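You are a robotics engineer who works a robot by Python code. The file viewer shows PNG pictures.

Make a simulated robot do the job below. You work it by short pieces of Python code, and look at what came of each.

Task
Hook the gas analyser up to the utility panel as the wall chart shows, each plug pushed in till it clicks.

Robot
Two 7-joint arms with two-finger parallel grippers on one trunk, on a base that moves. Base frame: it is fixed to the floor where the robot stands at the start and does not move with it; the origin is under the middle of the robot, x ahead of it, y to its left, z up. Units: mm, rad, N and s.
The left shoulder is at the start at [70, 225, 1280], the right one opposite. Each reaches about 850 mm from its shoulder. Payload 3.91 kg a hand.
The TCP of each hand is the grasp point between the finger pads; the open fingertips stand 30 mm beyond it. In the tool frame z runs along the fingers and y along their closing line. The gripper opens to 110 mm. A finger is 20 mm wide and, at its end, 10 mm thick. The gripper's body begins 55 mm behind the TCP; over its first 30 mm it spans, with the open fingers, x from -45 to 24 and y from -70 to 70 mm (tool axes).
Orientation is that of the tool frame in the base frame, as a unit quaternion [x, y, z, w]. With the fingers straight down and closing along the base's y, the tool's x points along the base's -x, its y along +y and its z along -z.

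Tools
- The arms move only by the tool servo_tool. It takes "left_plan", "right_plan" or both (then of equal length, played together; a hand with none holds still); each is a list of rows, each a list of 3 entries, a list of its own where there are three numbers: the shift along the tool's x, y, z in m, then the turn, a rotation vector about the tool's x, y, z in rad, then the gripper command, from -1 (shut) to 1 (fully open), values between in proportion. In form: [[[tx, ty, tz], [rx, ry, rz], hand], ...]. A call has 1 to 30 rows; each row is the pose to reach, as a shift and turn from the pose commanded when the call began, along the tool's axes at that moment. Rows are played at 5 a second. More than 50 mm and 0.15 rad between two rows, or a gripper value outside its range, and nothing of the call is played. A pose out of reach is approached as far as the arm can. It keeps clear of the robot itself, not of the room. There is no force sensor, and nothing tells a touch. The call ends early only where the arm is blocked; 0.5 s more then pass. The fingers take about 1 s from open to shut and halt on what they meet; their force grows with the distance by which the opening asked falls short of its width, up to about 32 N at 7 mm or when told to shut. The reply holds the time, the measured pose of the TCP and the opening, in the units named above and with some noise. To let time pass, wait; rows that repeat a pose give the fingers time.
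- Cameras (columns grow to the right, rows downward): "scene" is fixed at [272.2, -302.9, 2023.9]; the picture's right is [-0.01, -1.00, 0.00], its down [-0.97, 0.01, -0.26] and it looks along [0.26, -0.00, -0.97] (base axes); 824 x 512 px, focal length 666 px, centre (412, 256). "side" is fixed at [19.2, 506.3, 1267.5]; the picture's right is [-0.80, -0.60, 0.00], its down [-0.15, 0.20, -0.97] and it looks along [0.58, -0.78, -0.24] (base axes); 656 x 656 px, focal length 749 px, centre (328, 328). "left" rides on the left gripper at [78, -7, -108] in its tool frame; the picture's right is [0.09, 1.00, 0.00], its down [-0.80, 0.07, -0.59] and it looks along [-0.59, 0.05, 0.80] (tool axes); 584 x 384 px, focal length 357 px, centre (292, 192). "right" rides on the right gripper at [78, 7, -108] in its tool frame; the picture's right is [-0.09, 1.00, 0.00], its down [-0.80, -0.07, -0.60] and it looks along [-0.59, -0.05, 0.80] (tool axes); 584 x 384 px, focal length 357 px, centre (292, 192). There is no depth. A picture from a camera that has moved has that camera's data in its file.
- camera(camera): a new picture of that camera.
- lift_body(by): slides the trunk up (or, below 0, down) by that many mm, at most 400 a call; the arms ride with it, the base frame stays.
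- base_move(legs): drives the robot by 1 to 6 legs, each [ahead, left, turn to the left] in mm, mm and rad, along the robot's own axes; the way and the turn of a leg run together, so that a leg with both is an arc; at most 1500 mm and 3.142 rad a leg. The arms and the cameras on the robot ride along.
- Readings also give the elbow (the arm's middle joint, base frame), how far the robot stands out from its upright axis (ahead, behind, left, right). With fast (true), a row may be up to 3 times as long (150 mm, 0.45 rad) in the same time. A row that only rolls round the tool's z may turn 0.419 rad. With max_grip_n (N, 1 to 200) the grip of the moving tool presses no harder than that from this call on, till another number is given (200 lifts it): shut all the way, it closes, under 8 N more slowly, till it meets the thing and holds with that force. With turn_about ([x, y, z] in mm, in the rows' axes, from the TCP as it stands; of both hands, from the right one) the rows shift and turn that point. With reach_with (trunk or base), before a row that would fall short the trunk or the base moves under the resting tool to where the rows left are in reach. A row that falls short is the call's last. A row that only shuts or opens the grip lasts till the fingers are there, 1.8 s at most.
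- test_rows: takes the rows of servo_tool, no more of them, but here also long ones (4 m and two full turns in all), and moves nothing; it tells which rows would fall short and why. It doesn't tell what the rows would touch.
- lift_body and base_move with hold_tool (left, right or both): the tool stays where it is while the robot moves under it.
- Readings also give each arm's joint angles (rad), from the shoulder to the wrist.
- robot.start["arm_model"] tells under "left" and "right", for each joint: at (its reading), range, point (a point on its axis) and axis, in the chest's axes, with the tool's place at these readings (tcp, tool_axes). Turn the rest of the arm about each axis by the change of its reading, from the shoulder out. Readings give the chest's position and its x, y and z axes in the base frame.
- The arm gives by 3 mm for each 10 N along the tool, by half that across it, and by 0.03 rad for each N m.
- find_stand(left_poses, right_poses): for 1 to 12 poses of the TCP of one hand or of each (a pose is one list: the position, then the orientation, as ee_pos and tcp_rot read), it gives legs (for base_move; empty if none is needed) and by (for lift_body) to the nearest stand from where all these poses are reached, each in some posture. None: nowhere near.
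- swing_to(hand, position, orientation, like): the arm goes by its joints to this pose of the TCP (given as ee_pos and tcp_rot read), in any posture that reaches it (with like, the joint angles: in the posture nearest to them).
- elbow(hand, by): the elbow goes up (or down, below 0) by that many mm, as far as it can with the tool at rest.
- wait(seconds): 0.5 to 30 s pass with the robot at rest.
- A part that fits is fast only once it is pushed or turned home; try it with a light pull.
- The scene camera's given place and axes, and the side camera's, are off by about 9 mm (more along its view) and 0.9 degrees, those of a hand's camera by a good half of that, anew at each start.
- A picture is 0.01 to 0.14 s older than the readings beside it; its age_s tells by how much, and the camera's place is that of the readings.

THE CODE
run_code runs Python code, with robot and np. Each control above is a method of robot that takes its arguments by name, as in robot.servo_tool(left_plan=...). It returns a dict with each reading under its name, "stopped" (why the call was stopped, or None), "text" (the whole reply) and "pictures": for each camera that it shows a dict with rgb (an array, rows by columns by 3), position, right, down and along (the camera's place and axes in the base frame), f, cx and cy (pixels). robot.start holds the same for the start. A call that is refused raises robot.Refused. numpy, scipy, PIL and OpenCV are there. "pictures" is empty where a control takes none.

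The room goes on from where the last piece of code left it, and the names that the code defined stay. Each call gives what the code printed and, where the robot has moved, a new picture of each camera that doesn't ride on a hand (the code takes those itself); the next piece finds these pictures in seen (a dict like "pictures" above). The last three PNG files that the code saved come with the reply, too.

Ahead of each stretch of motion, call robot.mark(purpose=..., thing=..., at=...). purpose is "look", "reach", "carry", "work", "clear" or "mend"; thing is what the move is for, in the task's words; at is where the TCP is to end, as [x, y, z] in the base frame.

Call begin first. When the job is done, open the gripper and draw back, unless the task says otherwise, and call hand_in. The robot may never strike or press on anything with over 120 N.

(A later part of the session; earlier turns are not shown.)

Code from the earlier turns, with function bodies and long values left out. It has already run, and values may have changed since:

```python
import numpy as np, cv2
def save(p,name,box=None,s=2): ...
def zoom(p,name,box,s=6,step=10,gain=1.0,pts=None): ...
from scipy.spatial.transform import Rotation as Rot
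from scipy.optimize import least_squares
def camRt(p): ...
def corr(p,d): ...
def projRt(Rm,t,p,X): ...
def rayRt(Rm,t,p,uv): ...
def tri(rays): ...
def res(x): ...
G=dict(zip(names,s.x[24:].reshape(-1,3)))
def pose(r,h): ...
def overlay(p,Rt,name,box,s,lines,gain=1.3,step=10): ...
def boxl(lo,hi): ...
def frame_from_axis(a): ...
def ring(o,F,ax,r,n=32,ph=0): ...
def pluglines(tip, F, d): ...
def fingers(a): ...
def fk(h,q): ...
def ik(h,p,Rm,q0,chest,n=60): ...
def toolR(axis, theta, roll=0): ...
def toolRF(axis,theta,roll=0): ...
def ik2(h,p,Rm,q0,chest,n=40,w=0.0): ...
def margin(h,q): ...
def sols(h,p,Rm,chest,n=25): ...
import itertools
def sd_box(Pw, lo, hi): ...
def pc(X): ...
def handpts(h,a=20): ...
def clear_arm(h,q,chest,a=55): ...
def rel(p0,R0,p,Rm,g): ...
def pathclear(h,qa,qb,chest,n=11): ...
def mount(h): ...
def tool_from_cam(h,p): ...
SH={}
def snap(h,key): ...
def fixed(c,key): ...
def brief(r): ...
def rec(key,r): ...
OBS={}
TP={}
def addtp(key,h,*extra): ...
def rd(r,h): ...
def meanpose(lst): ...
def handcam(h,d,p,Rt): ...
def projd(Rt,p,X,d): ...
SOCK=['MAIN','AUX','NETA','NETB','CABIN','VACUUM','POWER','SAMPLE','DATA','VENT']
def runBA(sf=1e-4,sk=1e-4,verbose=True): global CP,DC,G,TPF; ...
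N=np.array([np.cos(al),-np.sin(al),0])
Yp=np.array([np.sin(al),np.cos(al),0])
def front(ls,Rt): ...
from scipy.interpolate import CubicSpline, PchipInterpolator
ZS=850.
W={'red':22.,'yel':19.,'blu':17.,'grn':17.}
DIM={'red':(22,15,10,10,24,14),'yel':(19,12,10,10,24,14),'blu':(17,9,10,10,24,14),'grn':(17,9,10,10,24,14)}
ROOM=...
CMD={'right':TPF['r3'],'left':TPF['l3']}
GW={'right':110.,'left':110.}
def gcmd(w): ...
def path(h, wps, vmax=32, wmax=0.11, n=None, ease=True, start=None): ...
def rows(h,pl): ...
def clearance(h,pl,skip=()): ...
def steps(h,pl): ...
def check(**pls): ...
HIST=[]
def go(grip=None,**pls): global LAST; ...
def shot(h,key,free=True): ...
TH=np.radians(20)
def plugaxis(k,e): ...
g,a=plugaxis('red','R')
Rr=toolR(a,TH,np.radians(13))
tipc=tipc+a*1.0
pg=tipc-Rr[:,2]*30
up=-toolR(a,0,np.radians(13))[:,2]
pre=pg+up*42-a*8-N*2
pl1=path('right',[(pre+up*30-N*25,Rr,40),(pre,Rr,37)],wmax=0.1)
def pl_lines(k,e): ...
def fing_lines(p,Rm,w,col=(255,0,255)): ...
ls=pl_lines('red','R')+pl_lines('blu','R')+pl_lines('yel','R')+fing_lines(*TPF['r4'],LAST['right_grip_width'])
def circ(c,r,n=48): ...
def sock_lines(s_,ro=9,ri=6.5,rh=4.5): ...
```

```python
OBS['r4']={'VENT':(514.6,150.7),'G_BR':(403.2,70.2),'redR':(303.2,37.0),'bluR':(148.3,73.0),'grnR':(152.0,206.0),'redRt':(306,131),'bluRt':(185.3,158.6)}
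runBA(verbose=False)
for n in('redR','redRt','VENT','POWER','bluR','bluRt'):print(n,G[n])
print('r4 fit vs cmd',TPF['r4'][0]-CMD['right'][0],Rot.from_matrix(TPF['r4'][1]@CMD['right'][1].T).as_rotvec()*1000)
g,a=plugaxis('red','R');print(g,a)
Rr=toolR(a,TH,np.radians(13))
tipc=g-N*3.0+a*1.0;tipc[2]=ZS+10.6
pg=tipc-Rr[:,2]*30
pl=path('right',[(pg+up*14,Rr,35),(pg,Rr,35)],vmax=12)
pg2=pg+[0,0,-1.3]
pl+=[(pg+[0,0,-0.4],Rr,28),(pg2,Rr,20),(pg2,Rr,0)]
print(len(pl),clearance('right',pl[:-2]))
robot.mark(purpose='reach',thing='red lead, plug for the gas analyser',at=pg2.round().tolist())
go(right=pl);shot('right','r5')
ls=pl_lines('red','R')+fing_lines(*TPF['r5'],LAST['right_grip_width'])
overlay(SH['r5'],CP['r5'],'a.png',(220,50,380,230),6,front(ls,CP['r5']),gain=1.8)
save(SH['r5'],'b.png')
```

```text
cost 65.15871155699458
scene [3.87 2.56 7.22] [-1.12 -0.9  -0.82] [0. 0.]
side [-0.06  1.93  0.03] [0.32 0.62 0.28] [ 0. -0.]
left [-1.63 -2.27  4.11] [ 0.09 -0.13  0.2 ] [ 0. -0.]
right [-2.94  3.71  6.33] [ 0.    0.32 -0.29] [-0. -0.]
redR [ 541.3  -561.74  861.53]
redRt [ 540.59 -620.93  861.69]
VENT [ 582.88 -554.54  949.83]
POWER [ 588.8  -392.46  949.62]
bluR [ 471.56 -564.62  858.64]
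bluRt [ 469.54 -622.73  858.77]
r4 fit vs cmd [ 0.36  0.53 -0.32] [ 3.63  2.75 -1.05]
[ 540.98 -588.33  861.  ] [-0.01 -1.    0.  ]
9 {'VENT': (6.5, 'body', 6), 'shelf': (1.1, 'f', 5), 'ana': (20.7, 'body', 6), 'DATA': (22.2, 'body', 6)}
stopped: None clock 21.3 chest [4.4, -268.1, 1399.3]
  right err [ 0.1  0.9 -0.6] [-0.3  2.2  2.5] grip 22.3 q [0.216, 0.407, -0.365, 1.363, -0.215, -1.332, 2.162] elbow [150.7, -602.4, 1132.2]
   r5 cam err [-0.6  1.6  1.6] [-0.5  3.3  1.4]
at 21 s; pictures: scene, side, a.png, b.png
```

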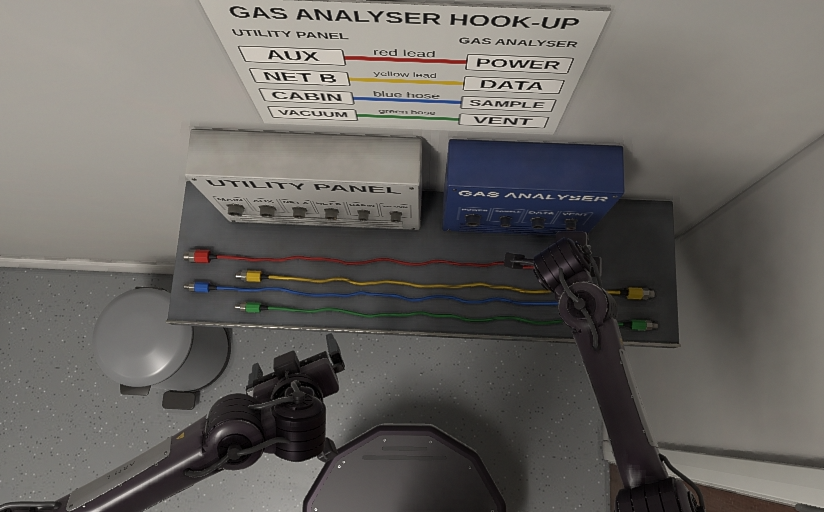

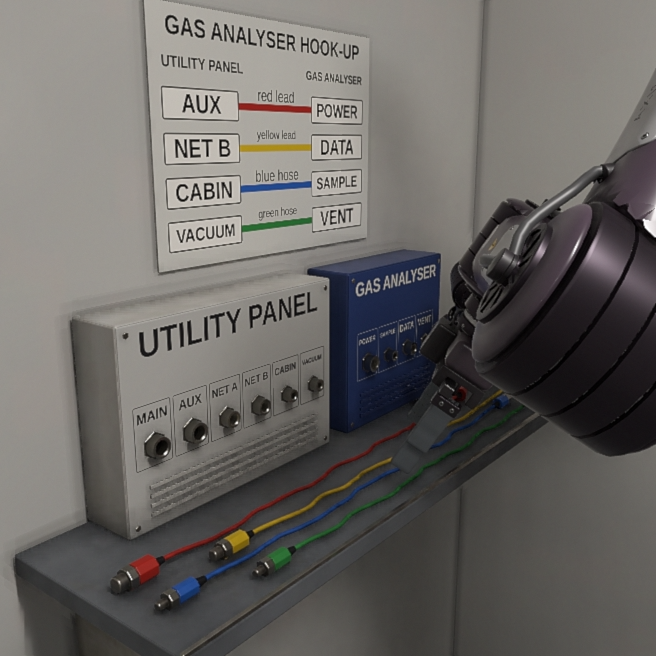

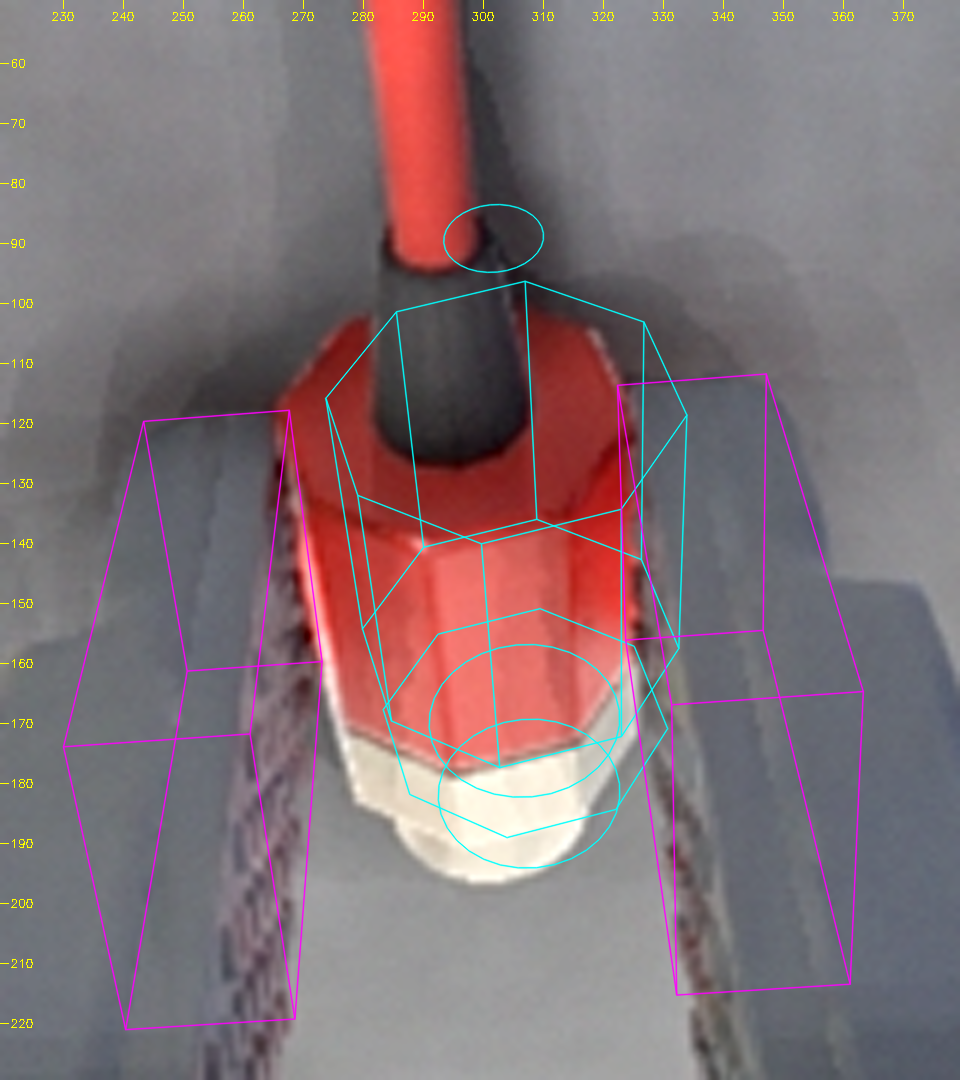

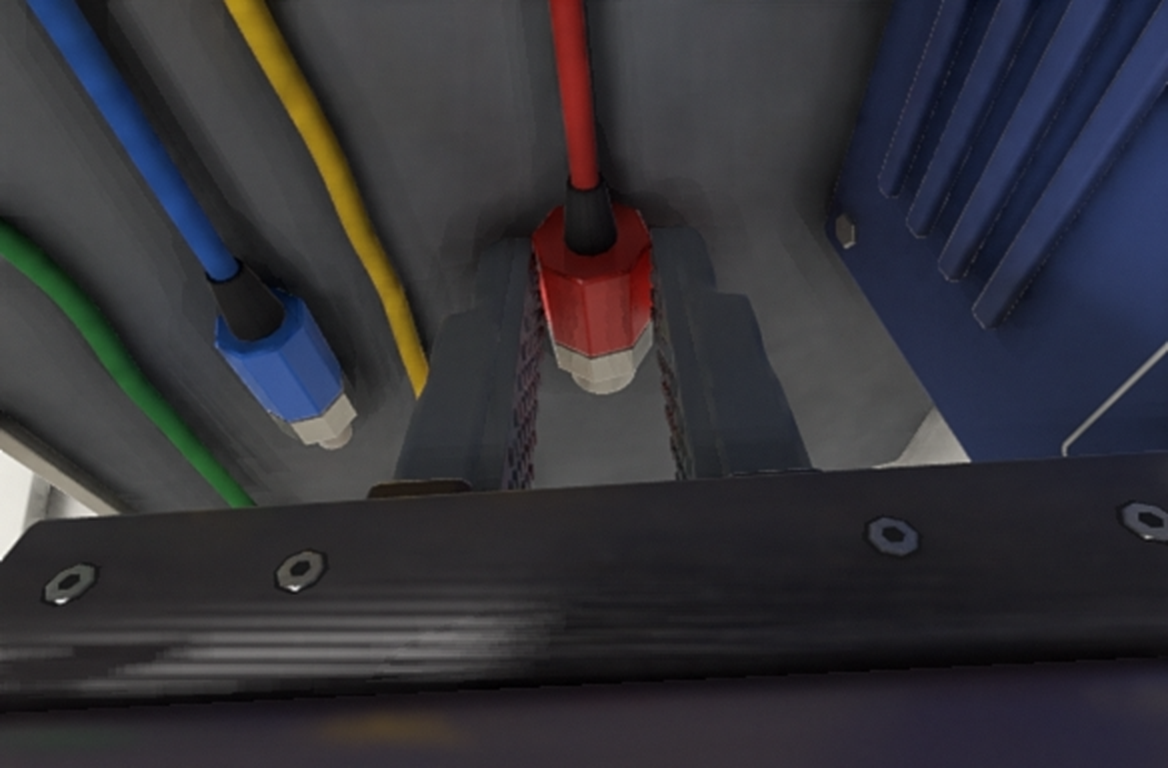

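```python
def hcam(h): return handcam(h,DC[h],np.zeros(3),np.eye(3))
def inhand0(h,key,k,e,shift=np.zeros(3)):
    g,a=plugaxis(k,e);p,Rm=TPF[key];gt=(g+shift-p)@Rm;gt[1]=0
    at=np.array([-np.cos(TH),0,np.sin(TH)])
    return gt+at*32,at     # tip and axis in the tool frame
IH={'right':inhand0('right','r5','red','R',-N*3+[0,0,0.6])};print(IH)
def Ft(at,roll=0):
    s=np.array([0,1.,0]);s-=at*(at@s);s/=np.linalg.norm(s);return Rot.from_rotvec(at*roll).as_matrix()@np.array([at,s,np.cross(at,s)]).T
def tool_for(h,tip,axis,roll=0):
    tt,at=IH[h];Rm=Rot.from_rotvec(np.array(axis)/np.linalg.norm(axis)*roll).as_matrix()@frame_from_axis(axis)@Ft(at).T
    return np.array(tip)-Rm@tt,Rm
def wp(h,grip,yaw,roll=0,w=0):
    a=Rot.from_rotvec([0,0,yaw]).as_matrix()@N;return (*tool_for(h,np.array(grip)+a*32,a,roll),w)
print(tool_for('right',G['POWER'],N)[1]-toolR(N,TH))
ls=pluglines(IH['right'][0],Ft(IH['right'][1],np.radians(-12)),DIM['red'])
overlay(SH['r5'],hcam('right'),'a.png',(240,70,360,210),8,ls,gain=1.8)
p0,R0=CMD['right']
pl=path('right',[(p0+up*30+Yp*4-N*3,R0,0),wp('right',[500,-540,935],-1.05,0.12),wp('right',[495,-440,951],-0.3),(*tool_for('right',G['POWER']-N*22,N),0)],wmax=0.1)
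check(right=pl)
```

```text
{'right': (array([-30.36,   0.  ,  38.95]), array([-0.94,  0.  ,  0.34]))}
[[ 0. -0.  0.]
 [ 0.  0.  0.]
 [ 0. -0.  0.]]
right 22 rows (np.float64(15.2), 0.124) {'ana': (22.7, 'body', 0), 'DATA': (23.8, 'body', 0), 'VENT': (8.6, 'body', 0), 'shelf': (8.6, 'f', 0)}
every row is in reach
at 21 s; pictures: scene, side, a.png
```

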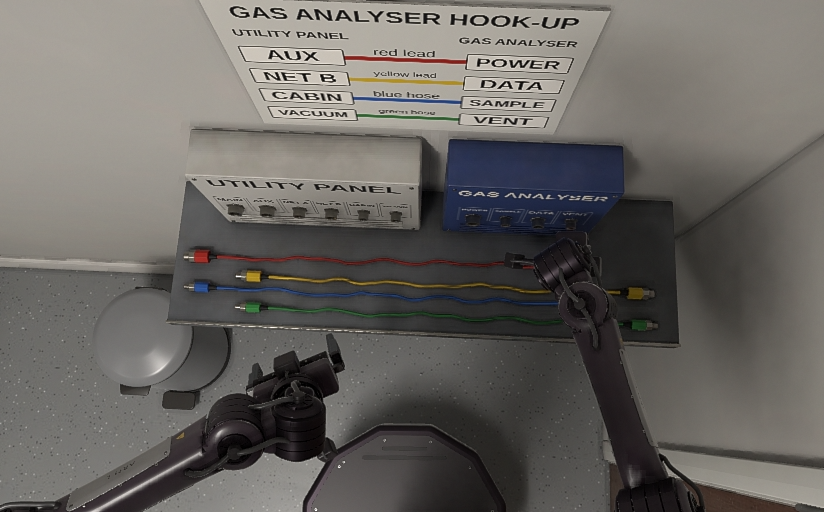

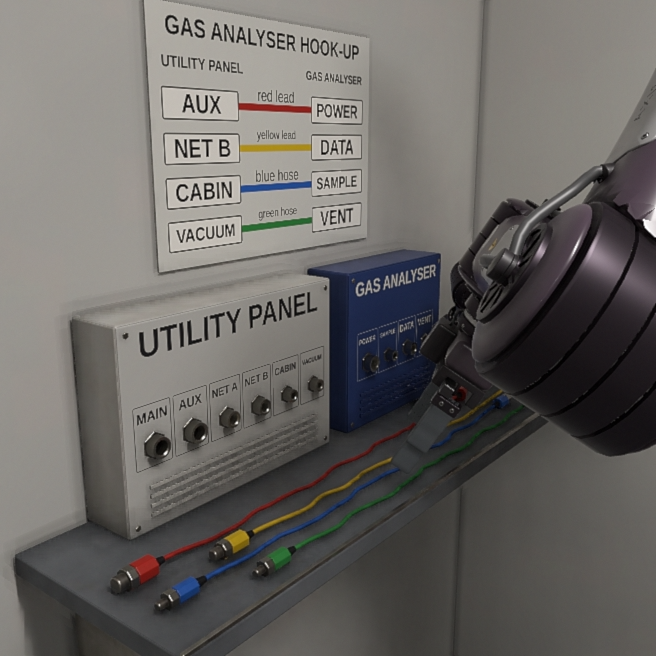

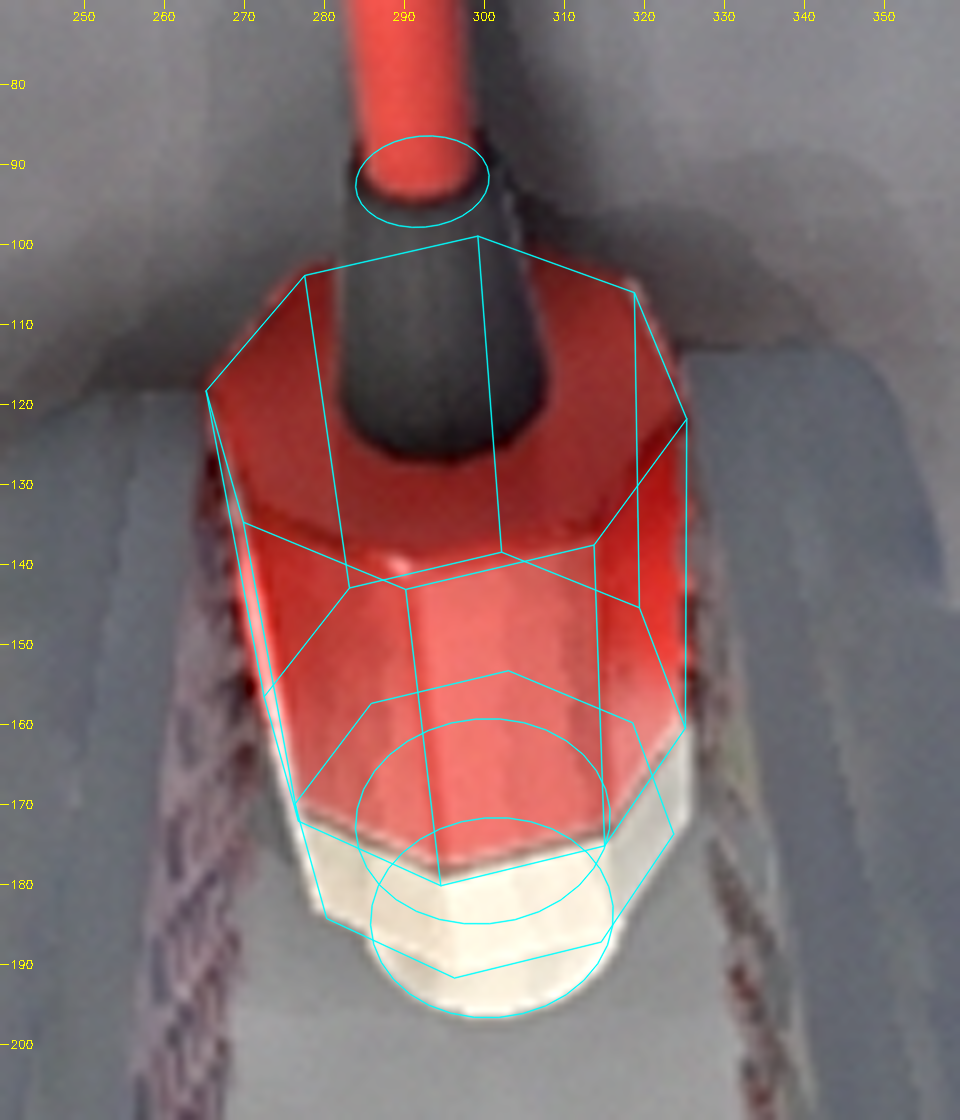

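```python
robot.mark(purpose='carry',thing='red lead, plug to POWER',at=pl[-1][0].round().tolist())
go(right=pl);shot('right','r6')
RS={'red':(12,9.2,8),'yel':(10.2,7.5,6.3),'blu':(8.5,5.7,4.5),'grn':(8.5,5.7,4.5)}
def view_ins(h,key,k,s_,name,roll=0,box=(215,60,385,260),s=6):
    p,Rm=TPF[key]
    ls=[l@Rm.T+p for l in pluglines(IH[h][0],Ft(IH[h][1],roll),DIM[k])[:6]]+[(l,(255,0,255)) for l in sock_lines(s_,*RS[k])]
    overlay(SH[key],CP[key],name,box,s,ls,gain=1.5)
view_ins('right','r6','red','POWER','a.png',np.radians(-12))
save(SH['r6'],'b.png')
fixed('side','side6');p,Rm=TPF['r6']
ls=[l@Rm.T+p for l in pluglines(IH['right'][0],Ft(IH['right'][1],np.radians(-12)),DIM['red'])[:6]]+[(l,(255,0,255)) for l in sock_lines('POWER',*RS['red'])]
overlay(SH['side6'],CP['side0'],'c.png',(350,330,440,400),14,ls,gain=1.8)
```

```text
stopped: None clock 26.3 chest [4.2, -266.8, 1400.3]
  right err [-0.6  1.9 -0.1] [-0.3  3.3  2.7] grip 21.1 q [0.258, 0.204, -0.328, 1.611, -0.949, -1.386, 1.325] elbow [164.2, -548.3, 1120.0]
   r6 cam err [-0.8  1.4  0.2] [-3.4  2.2  2.4]
at 26 s; pictures: scene, side, a.png, b.png, c.png
```

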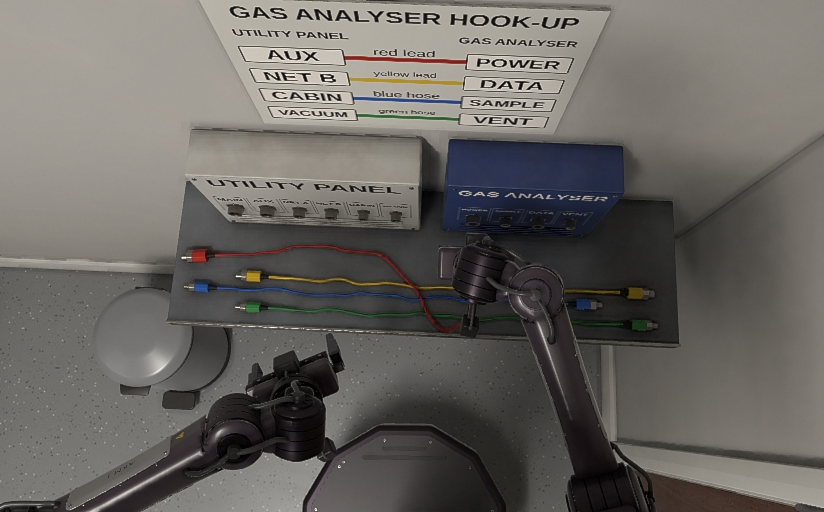

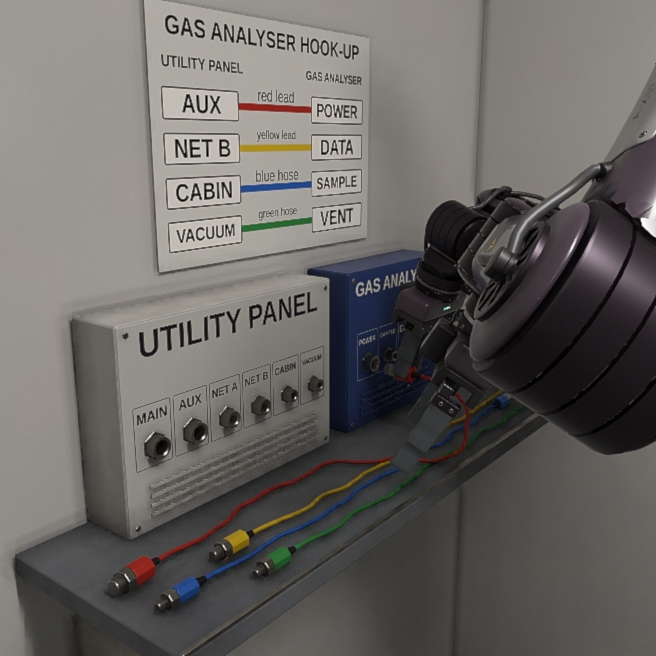

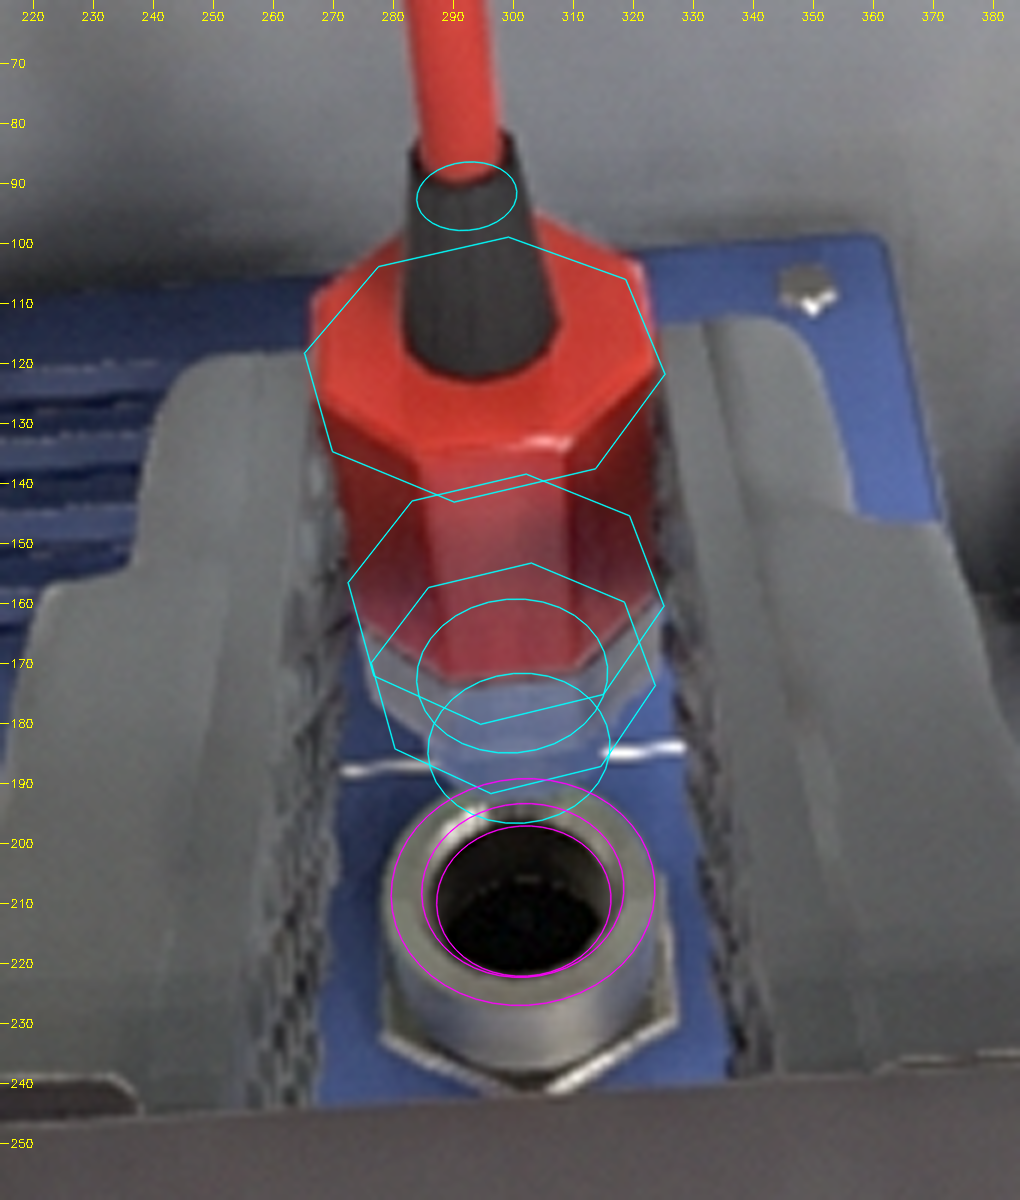

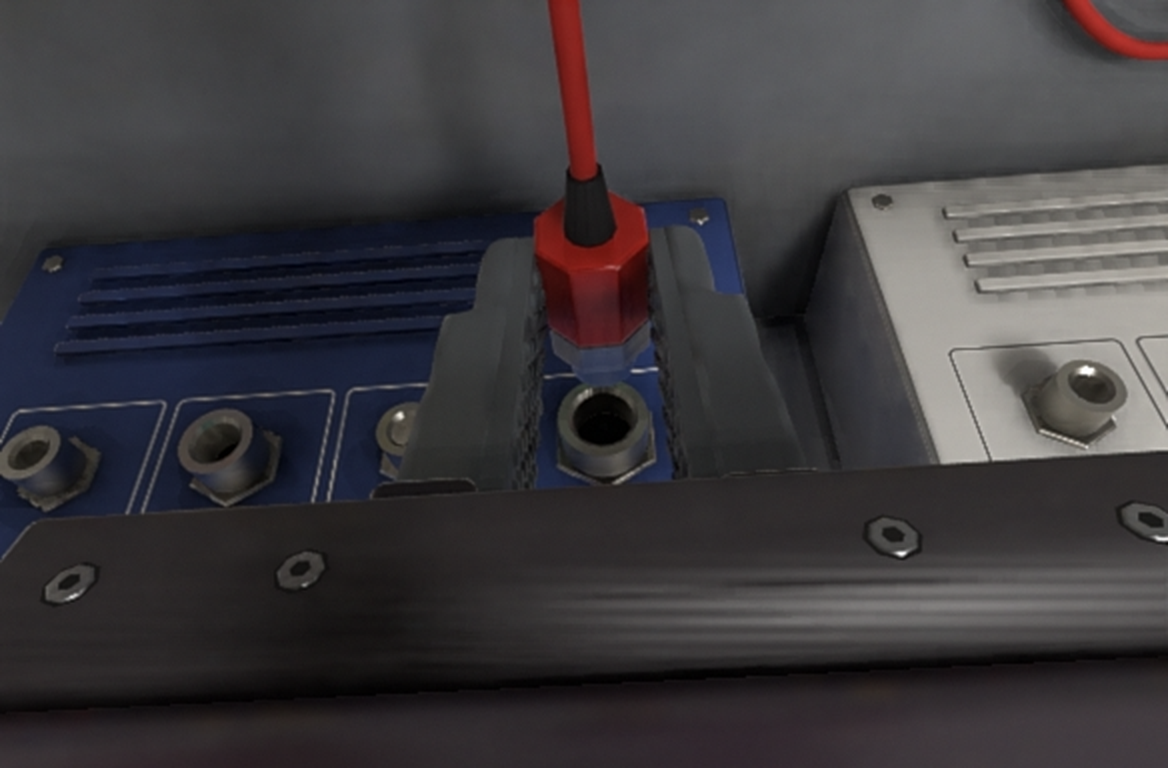

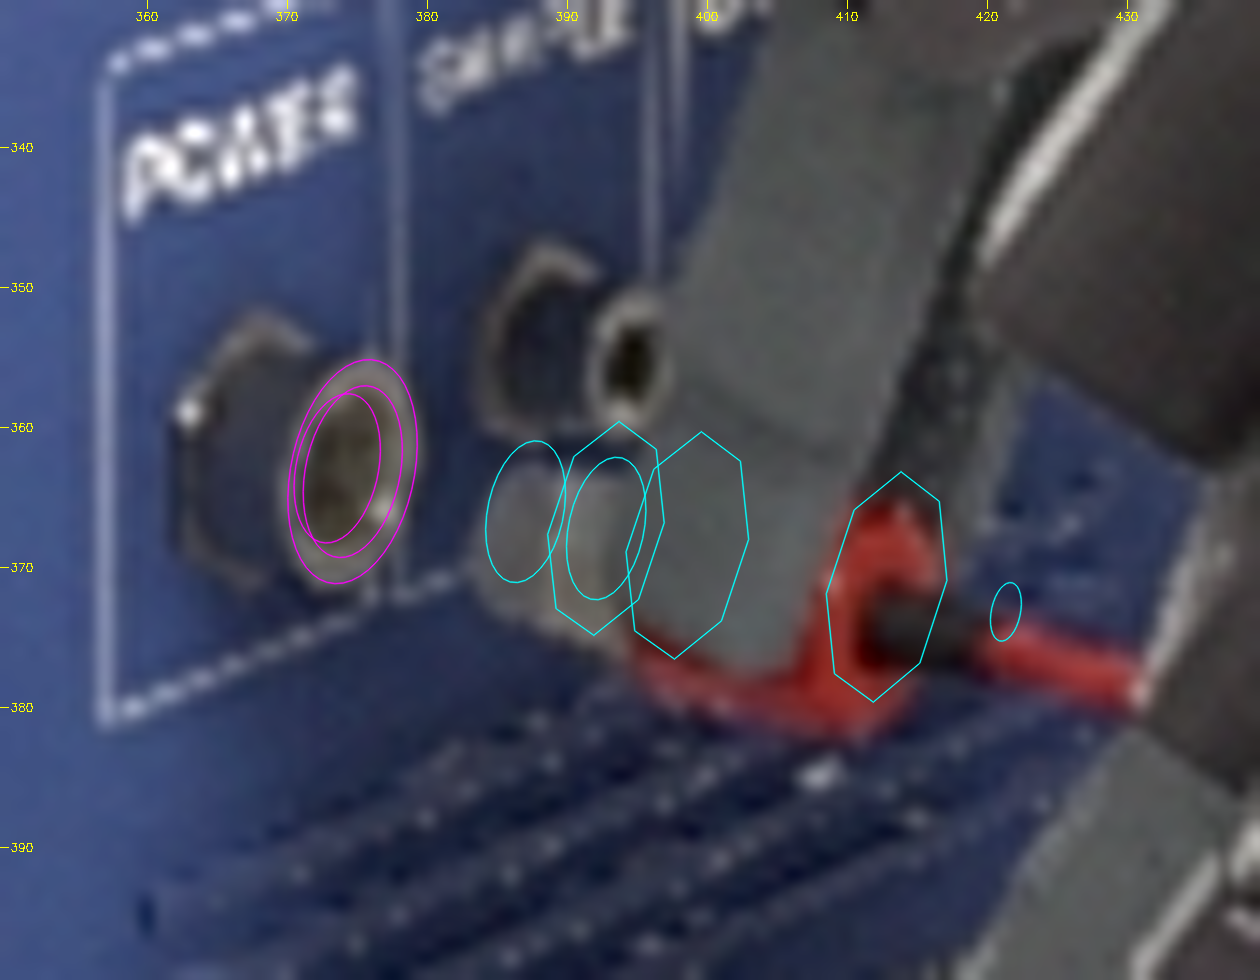

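```python
from scipy.ndimage import map_coordinates, gaussian_filter
def edge_score(img,uv,nrm):
    a=np.stack([map_coordinates(img[...,c],[(uv+nrm*0.8)[...,1],(uv+nrm*0.8)[...,0]],order=1,mode='nearest')-map_coordinates(img[...,c],[(uv-nrm*0.8)[...,1],(uv-nrm*0.8)[...,0]],order=1,mode='nearest') for c in range(3)],-1)
    return np.sqrt(np.minimum(np.linalg.norm(a,axis=-1),40))
SK={'MAIN':'red','AUX':'red','POWER':'red','NETA':'yel','NETB':'yel','DATA':'yel','CABIN':'blu','SAMPLE':'blu','VACUUM':'blu','VENT':'blu'}
def find_sock(key,s_,rng_=4,fitr=False):
    img=gaussian_filter(SH[key]['rgb'].astype(float),(0.5,0.5,0));best=None
    ro,ri,rh=RS[SK[s_]];c=projRt(*CP[key],SH[key],G[s_])
    d=np.array(list(itertools.product(np.arange(-rng_,rng_+.01,0.25),repeat=2)))
    def sc(r):
        uv=projRt(*CP[key],SH[key],circ(G[s_],r,72));t=np.diff(uv,axis=0);n=np.c_[t[:,1],-t[:,0]];n/=np.linalg.norm(n,axis=1)[:,None];uv=(uv[1:]+uv[:-1])/2
        return edge_score(img,uv[None]+d[:,None],n[None]).mean(1)
    for dr in (np.arange(-1,1.01,0.2) if fitr else [0]):
      A=sc(ro+dr)
      for di in (np.arange(-1,1.01,0.2) if fitr else [0]):
        S=A+sc(ri+di);i=S.argmax()
        if best is None or S[i]>best[0]:best=(S[i],d[i],ro+dr,ri+di)
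    print('  ',key,s_,'shift',best[1],'score %.1f r %.1f %.1f'%(best[0],best[2],best[3]));return tuple(c+best[1])
f={s_:find_sock('r6',s_,fitr=True) for s_ in('POWER','DATA','VENT','VACUUM')};find_sock('r4','VENT',fitr=True)
zoom(SH['r6'],'a.png',(0,110,230,260),7,gain=1.8,pts=list(f.values())+[projRt(*CP['r6'],SH['r6'],G['G_BR'])])
zoom(SH['r6'],'b.png',(335,85,584,235),6,gain=1.2,pts=list(f.values())+[projRt(*CP['r6'],SH['r6'],G[n]) for n in('G_BL','U_BR')])
zoom(SH['r6'],'c.png',(255,70,340,240),10,gain=1.8,pts=list(f.values()))
print(f)
```

```text
r6 POWER shift [-0.75  0.5 ] score 10.5 r 12.2 8.4
   r6 DATA shift [-1.25  0.25] score 10.7 r 10.4 7.5
   r6 VENT shift [-2.  1.] score 10.8 r 8.7 5.1
   r6 VACUUM shift [-1.   -1.25] score 11.4 r 8.3 5.7
   r4 VENT shift [-0.25  0.5 ] score 10.7 r 8.5 5.7
{'POWER': (np.float64(300.83330465815686), np.float64(208.03320396809522)), 'DATA': (np.float64(107.31598995391587), np.float64(219.64364592003403)), 'VENT': (np.float64(13.411278937924976), np.float64(226.32002918951494)), 'VACUUM': (np.float64(545.2842083496346), np.float64(192.4878067031089))}
at 26 s; pictures: a.png, b.png, c.png
```

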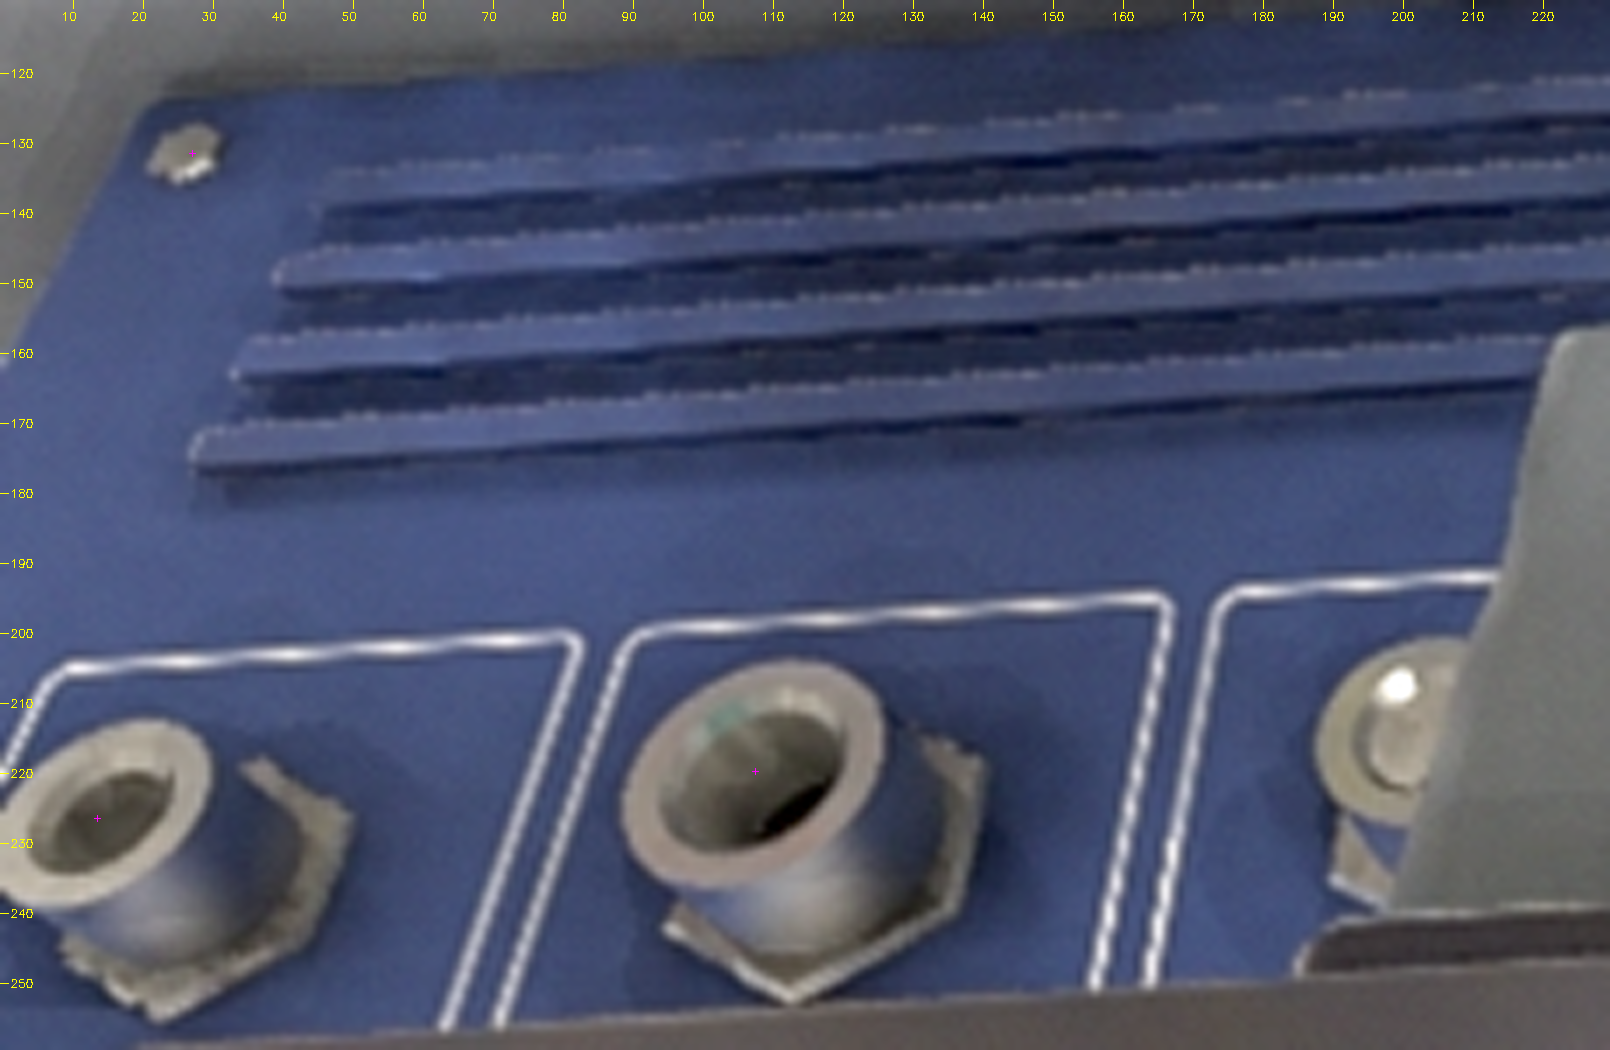

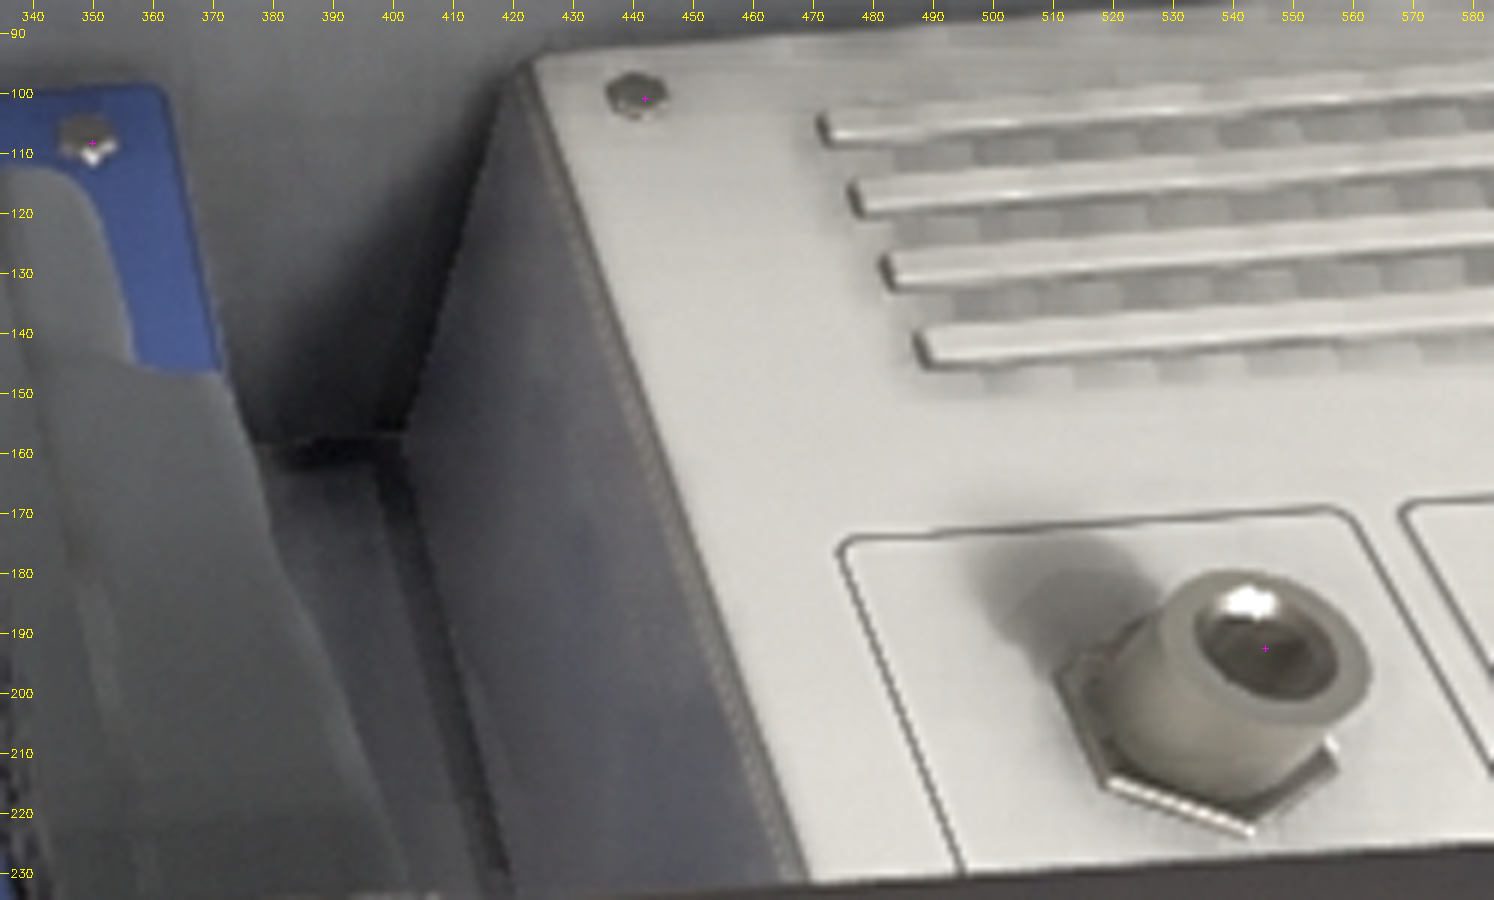

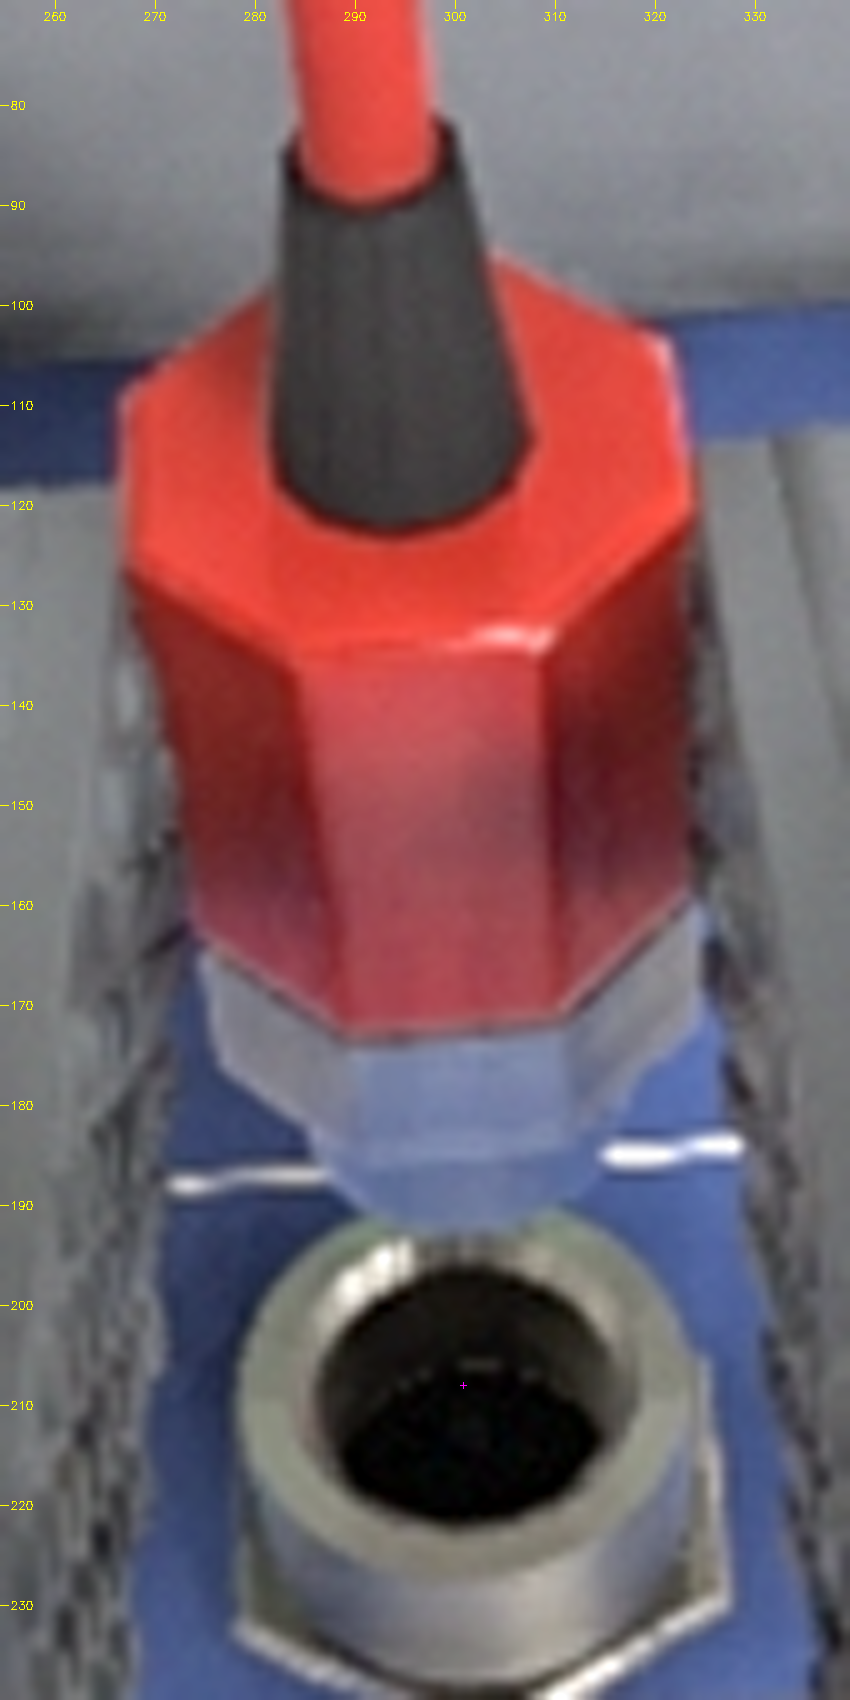

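```python
RS={'red':(12.1,9.2,8),'yel':(10.3,7.5,6.3),'blu':(8.5,5.7,4.5),'grn':(8.5,5.7,4.5)}
OBS['r6']=dict(f,G_BR=(26.0,131.4),G_BL=(349.1,107.6),U_BR=(440.6,100.3));OBS['r6']['VENT']=(13.8,225.8)
OBS['r4']['VENT']=find_sock('r4','VENT')
runBA(verbose=True)
for n in SOCK:print(n,G[n])
print('r6 fit vs cmd',TPF['r6'][0]-CMD['right'][0],Rot.from_matrix(TPF['r6'][1]@CMD['right'][1].T).as_rotvec()*1000)
def fit_plug(h,key,k,pts,prior,sd_ax=0.7,extra=None,fitw=True):
    # pts: list of (axial, lateral code, vertical code, uv); codes in units of half width
    t0,a0=prior;F0=Ft(a0);cam=hcam(h)
    def model(x):
        F=F0@Rot.from_rotvec(x[3:6]).as_matrix();return t0+F0@x[:3],F
    def res(x):
        t,F=model(x);hw=W[k]/2+x[6];r=[]
        for ax,cy,cz,uv in pts:
            Xp=np.array([ax,cy*hw,cz*hw]) if cy is not None else np.array([ax,0,cz])
            r+=list((projRt(*cam,SH[key],t+F@Xp)-uv)/0.6)
        if extra:
            for fk_,ax,uv in extra:
                c=SH[fk_]['cam'];r+=list((projRt(*CP[c+'0'],SH[fk_],TPF[key][0]+TPF[key][1]@(t+F[:,0]*ax))-uv)/0.6)
        return np.r_[r,(x[0])/sd_ax,x[1]/1,x[2]/3,x[3]/0.3,x[4]/0.05,x[5]/0.02,x[6]/0.3]
    s=least_squares(res,np.zeros(7));t,F=model(s.x)
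    print('plug shift (axis,side,up)',s.x[:3],'roll,pitch,yaw deg',np.degrees(s.x[3:6]),'dw',s.x[6],'res',(res(s.x)[:-7]*0.6).round(1))
    return t,F[:,0]
print(Ft(IH['right'][1]))
T8=np.tan(np.pi/8)
pts=[(-43.3,-T8,1,(284.3,135.8)),(-43.3,T8,1,(308.6,134.8)),(-20.3,-T8,1,(288.7,173.3)),(-20.3,T8,1,(310.4,172.0)),(-20.3,-1,T8,(274,163)),(-20.3,1,T8,(323.8,159)),
(-43.3,-1,T8,(267,126)),(-43.3,1,T8,(324,121.5)),(-43.5,-1,-T8,(266.4,109)),(-43.5,1,-T8,(321.6,103)),(-1,None,7.6,(301,192.7)),(-58,None,0,(291.3,84.0))]
ih=fit_plug('right','r6','red',pts,IH['right']);print(ih)
ih2=fit_plug('right','r6','red',pts,IH['right'],extra=[('side6',-58,(419.8,375.2))]);print(ih2)
p,Rm=TPF['r6']
for t,a_ in(ih,ih2):print(pc(p+Rm@t)-pc(G['POWER']),(Rm@a_)@np.array([N,Yp,[0,0,1]]).T*1000)
```

```text
r4 VENT shift [-0.25  0.5 ] score 10.7 r 8.5 5.7
cost 67.45167805683971
scene [4.32 2.33 6.98] [-1.12 -0.92 -0.8 ] [0. 0.]
side [-0.44  2.23 -0.21] [0.33 0.65 0.28] [ 0. -0.]
left [-1.58 -2.23  4.33] [ 0.11 -0.15  0.22] [ 0. -0.]
right [-2.89  3.74  6.59] [ 0.01  0.3  -0.26] [-0. -0.]
side0 rms 0.41 {'G_BR': [0.9, 0.5], 'redL': [-1.1, 0.2], 'yelL': [-0.8, -0.0], 'shBL': [-0.2, -0.8]}
left0 rms 0.31 {'MAIN': [0.1, 0.8]}
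scene0 rms 0.31 {'redRt': [-1.0, 0.0], 'yelRt': [-0.9, -0.2]}
right0 rms 0.35 {'bluRt': [-0.2, -0.9]}
l2 rms 0.46 {'redLt': [0.3, 0.9], 'yelLt': [0.2, 0.9]}
l3 rms 0.34 {'grnLt': [0.2, 1.1]}
r2 rms 0.2 {}
r3 rms 0.62 {'yelRt': [-0.2, 0.8], 'redRt': [-2.4, 0.3]}
r4 rms 0.22 {}
r6 rms 0.12 {}
fingers left [ 0.12  0.27 -0.19  0.03  0.27 -0.61 -0.13  0.45]
fingers right [ 0.22 -0.32 -0.    0.55 -0.02  0.47 -0.55 -1.2 ]
fp [-0.22  1.2  -0.06]
{'left0': [0.0, -0.1, -0.2, -0.3, 1.0, 1.2], 'right0': [-0.3, 0.0, 0.5, -0.7, -0.6, -0.5], 'l2': [0.1, -0.2, -0.0, 0.9, -0.1, -0.6], 'l3': [-0.1, -0.0, -0.5, 0.4, 0.1, -0.5], 'r2': [0.2, 0.2, -0.3, 1.6, -0.1, 0.5], 'r3': [-0.6, -0.2, 0.7, -0.9, 0.5, 0.1], 'r4': [0.1, -0.0, 0.1, 0.2, 0.2, 1.0], 'r6': [0.1, 0.2, 0.1, 1.2, -0.3, -0.2]}
MAIN [603.62   6.79 950.07]
AUX [601.64 -47.22 949.94]
NETA [ 599.65 -101.22  949.95]
NETB [ 597.65 -155.23  950.08]
CABIN [ 595.66 -209.27  949.91]
VACUUM [ 593.69 -263.33  949.9 ]
POWER [ 588.86 -392.69  949.78]
SAMPLE [ 586.84 -446.74  949.71]
DATA [ 584.82 -500.8   949.69]
VENT [ 582.79 -554.87  949.86]
r6 fit vs cmd [-0.2   0.99  0.06] [-0.2   1.8   1.82]
[[-0.94  0.   -0.34]
 [ 0.    1.    0.  ]
 [ 0.34  0.   -0.94]]
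plug shift (axis,side,up) [-0.62 -0.14 -1.61] roll,pitch,yaw deg [-1.2  -1.71 -0.19] dw 0.11020407133103119 res [-0.3  0.5 -0.2 -0.7  0.2  0.4 -0.1 -0.1 -0.4  0.4  0.1  0.1 -0.2 -0.4 -0.1 -1.   0.1  0.1 -0.   1.1  0.4 -0.7  0.6  0.4]
(array([-29.23,  -0.14,  40.25]), array([-0.95, -0.  ,  0.31]))
plug shift (axis,side,up) [-0.1  -0.16 -1.95] roll,pitch,yaw deg [-1.2  -1.92 -0.21] dw 0.16387505704153765 res [-0.2  0.4 -0.2 -0.7  0.2  0.4 -0.1 -0.1 -0.4  0.4  0.1  0.1 -0.2 -0.4 -0.1 -1.   0.2  0.1  0.   1.2  0.4 -0.8  0.7  0.5  1.3  0.5]
(array([-29.6 ,  -0.16,  40.75]), array([-0.95, -0.  ,  0.31]))
[-22.97   1.14  -1.79] [999.61  -1.14  28.03]
[-22.46   1.12  -2.13] [999.49  -1.49  31.83]
at 26 s; pictures: none, as the robot has not moved
```

```python
v=G['MAIN']-G['VENT'];al=np.arctan2(v[0],v[1]);N=np.array([np.cos(al),-np.sin(al),0]);Yp=np.array([np.sin(al),np.cos(al),0]);O_p=G['MAIN']+N*14.5
PA=np.array([N,Yp,[0,0,1]])
a_=Rot.from_rotvec([0,np.radians(-0.9),0]).as_matrix()@np.array([-np.cos(TH),0,np.sin(TH)]);print(a_)
IH['right']=(np.array([-29.5,-0.15,40.7]),a_)
def recal(h,key):
    # take the pose fitted from the picture as the one that stands commanded
    d=TPF[key][0]-CMD[h][0];CMD[h]=(TPF[key][0].copy(),TPF[key][1].copy());print('recal',h,d.round(2))
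recal('right','r6')
def at_depth(h,s_,d,w=0,off=np.zeros(3)): return (*tool_for(h,G[s_]+N*d+off,N),w)
pl=[at_depth('right','POWER',d) for d in(-19,-13,-7,-3,-0.5,1.5,3)]
print(steps('right',pl),clearance('right',pl))
robot.mark(purpose='work',thing='red lead, plug into POWER',at=at_depth('right','POWER',10)[0].round().tolist())
go(right=pl);shot('right','r7',free=False)
view_ins('right','r7','red','POWER','a.png')
def side_ins(h,key,k,s_,name,s=14):
    fixed('side','side_'+key);p,Rm=TPF[key]
    ls=[l@Rm.T+p for l in pluglines(IH[h][0],Ft(IH[h][1]),DIM[k])[:6]]+[(l,(255,0,255)) for l in sock_lines(s_,*RS[k])]
    c=projRt(*CP['side0'],SH['side0'],G[s_]);b=(c[0]-25,c[1]-25,c[0]+55,c[1]+35)
    overlay(SH['side_'+key],CP['side0'],name,b,s,ls,gain=1.8)
side_ins('right','r7','red','POWER','b.png')
```

```text
[-0.94  0.    0.33]
recal right [-0.2   0.99  0.06]
(np.float64(6.0), 0.014) {'POWER': (18.9, 'f', 6)}
stopped: None clock 28.0 chest [2.6, -267.6, 1399.6]
  right err [-2.2  1.   0.6] [-4.3 -4.1  1.9] grip 21.1 q [0.335, 0.18, -0.318, 1.511, -0.941, -1.381, 1.288] elbow [186.3, -538.9, 1126.2]
   r7 cam err [-1.1 -0.7  0.1] [-3.5 -1.9  0.6]
at 28 s; pictures: scene, side, a.png, b.png
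```

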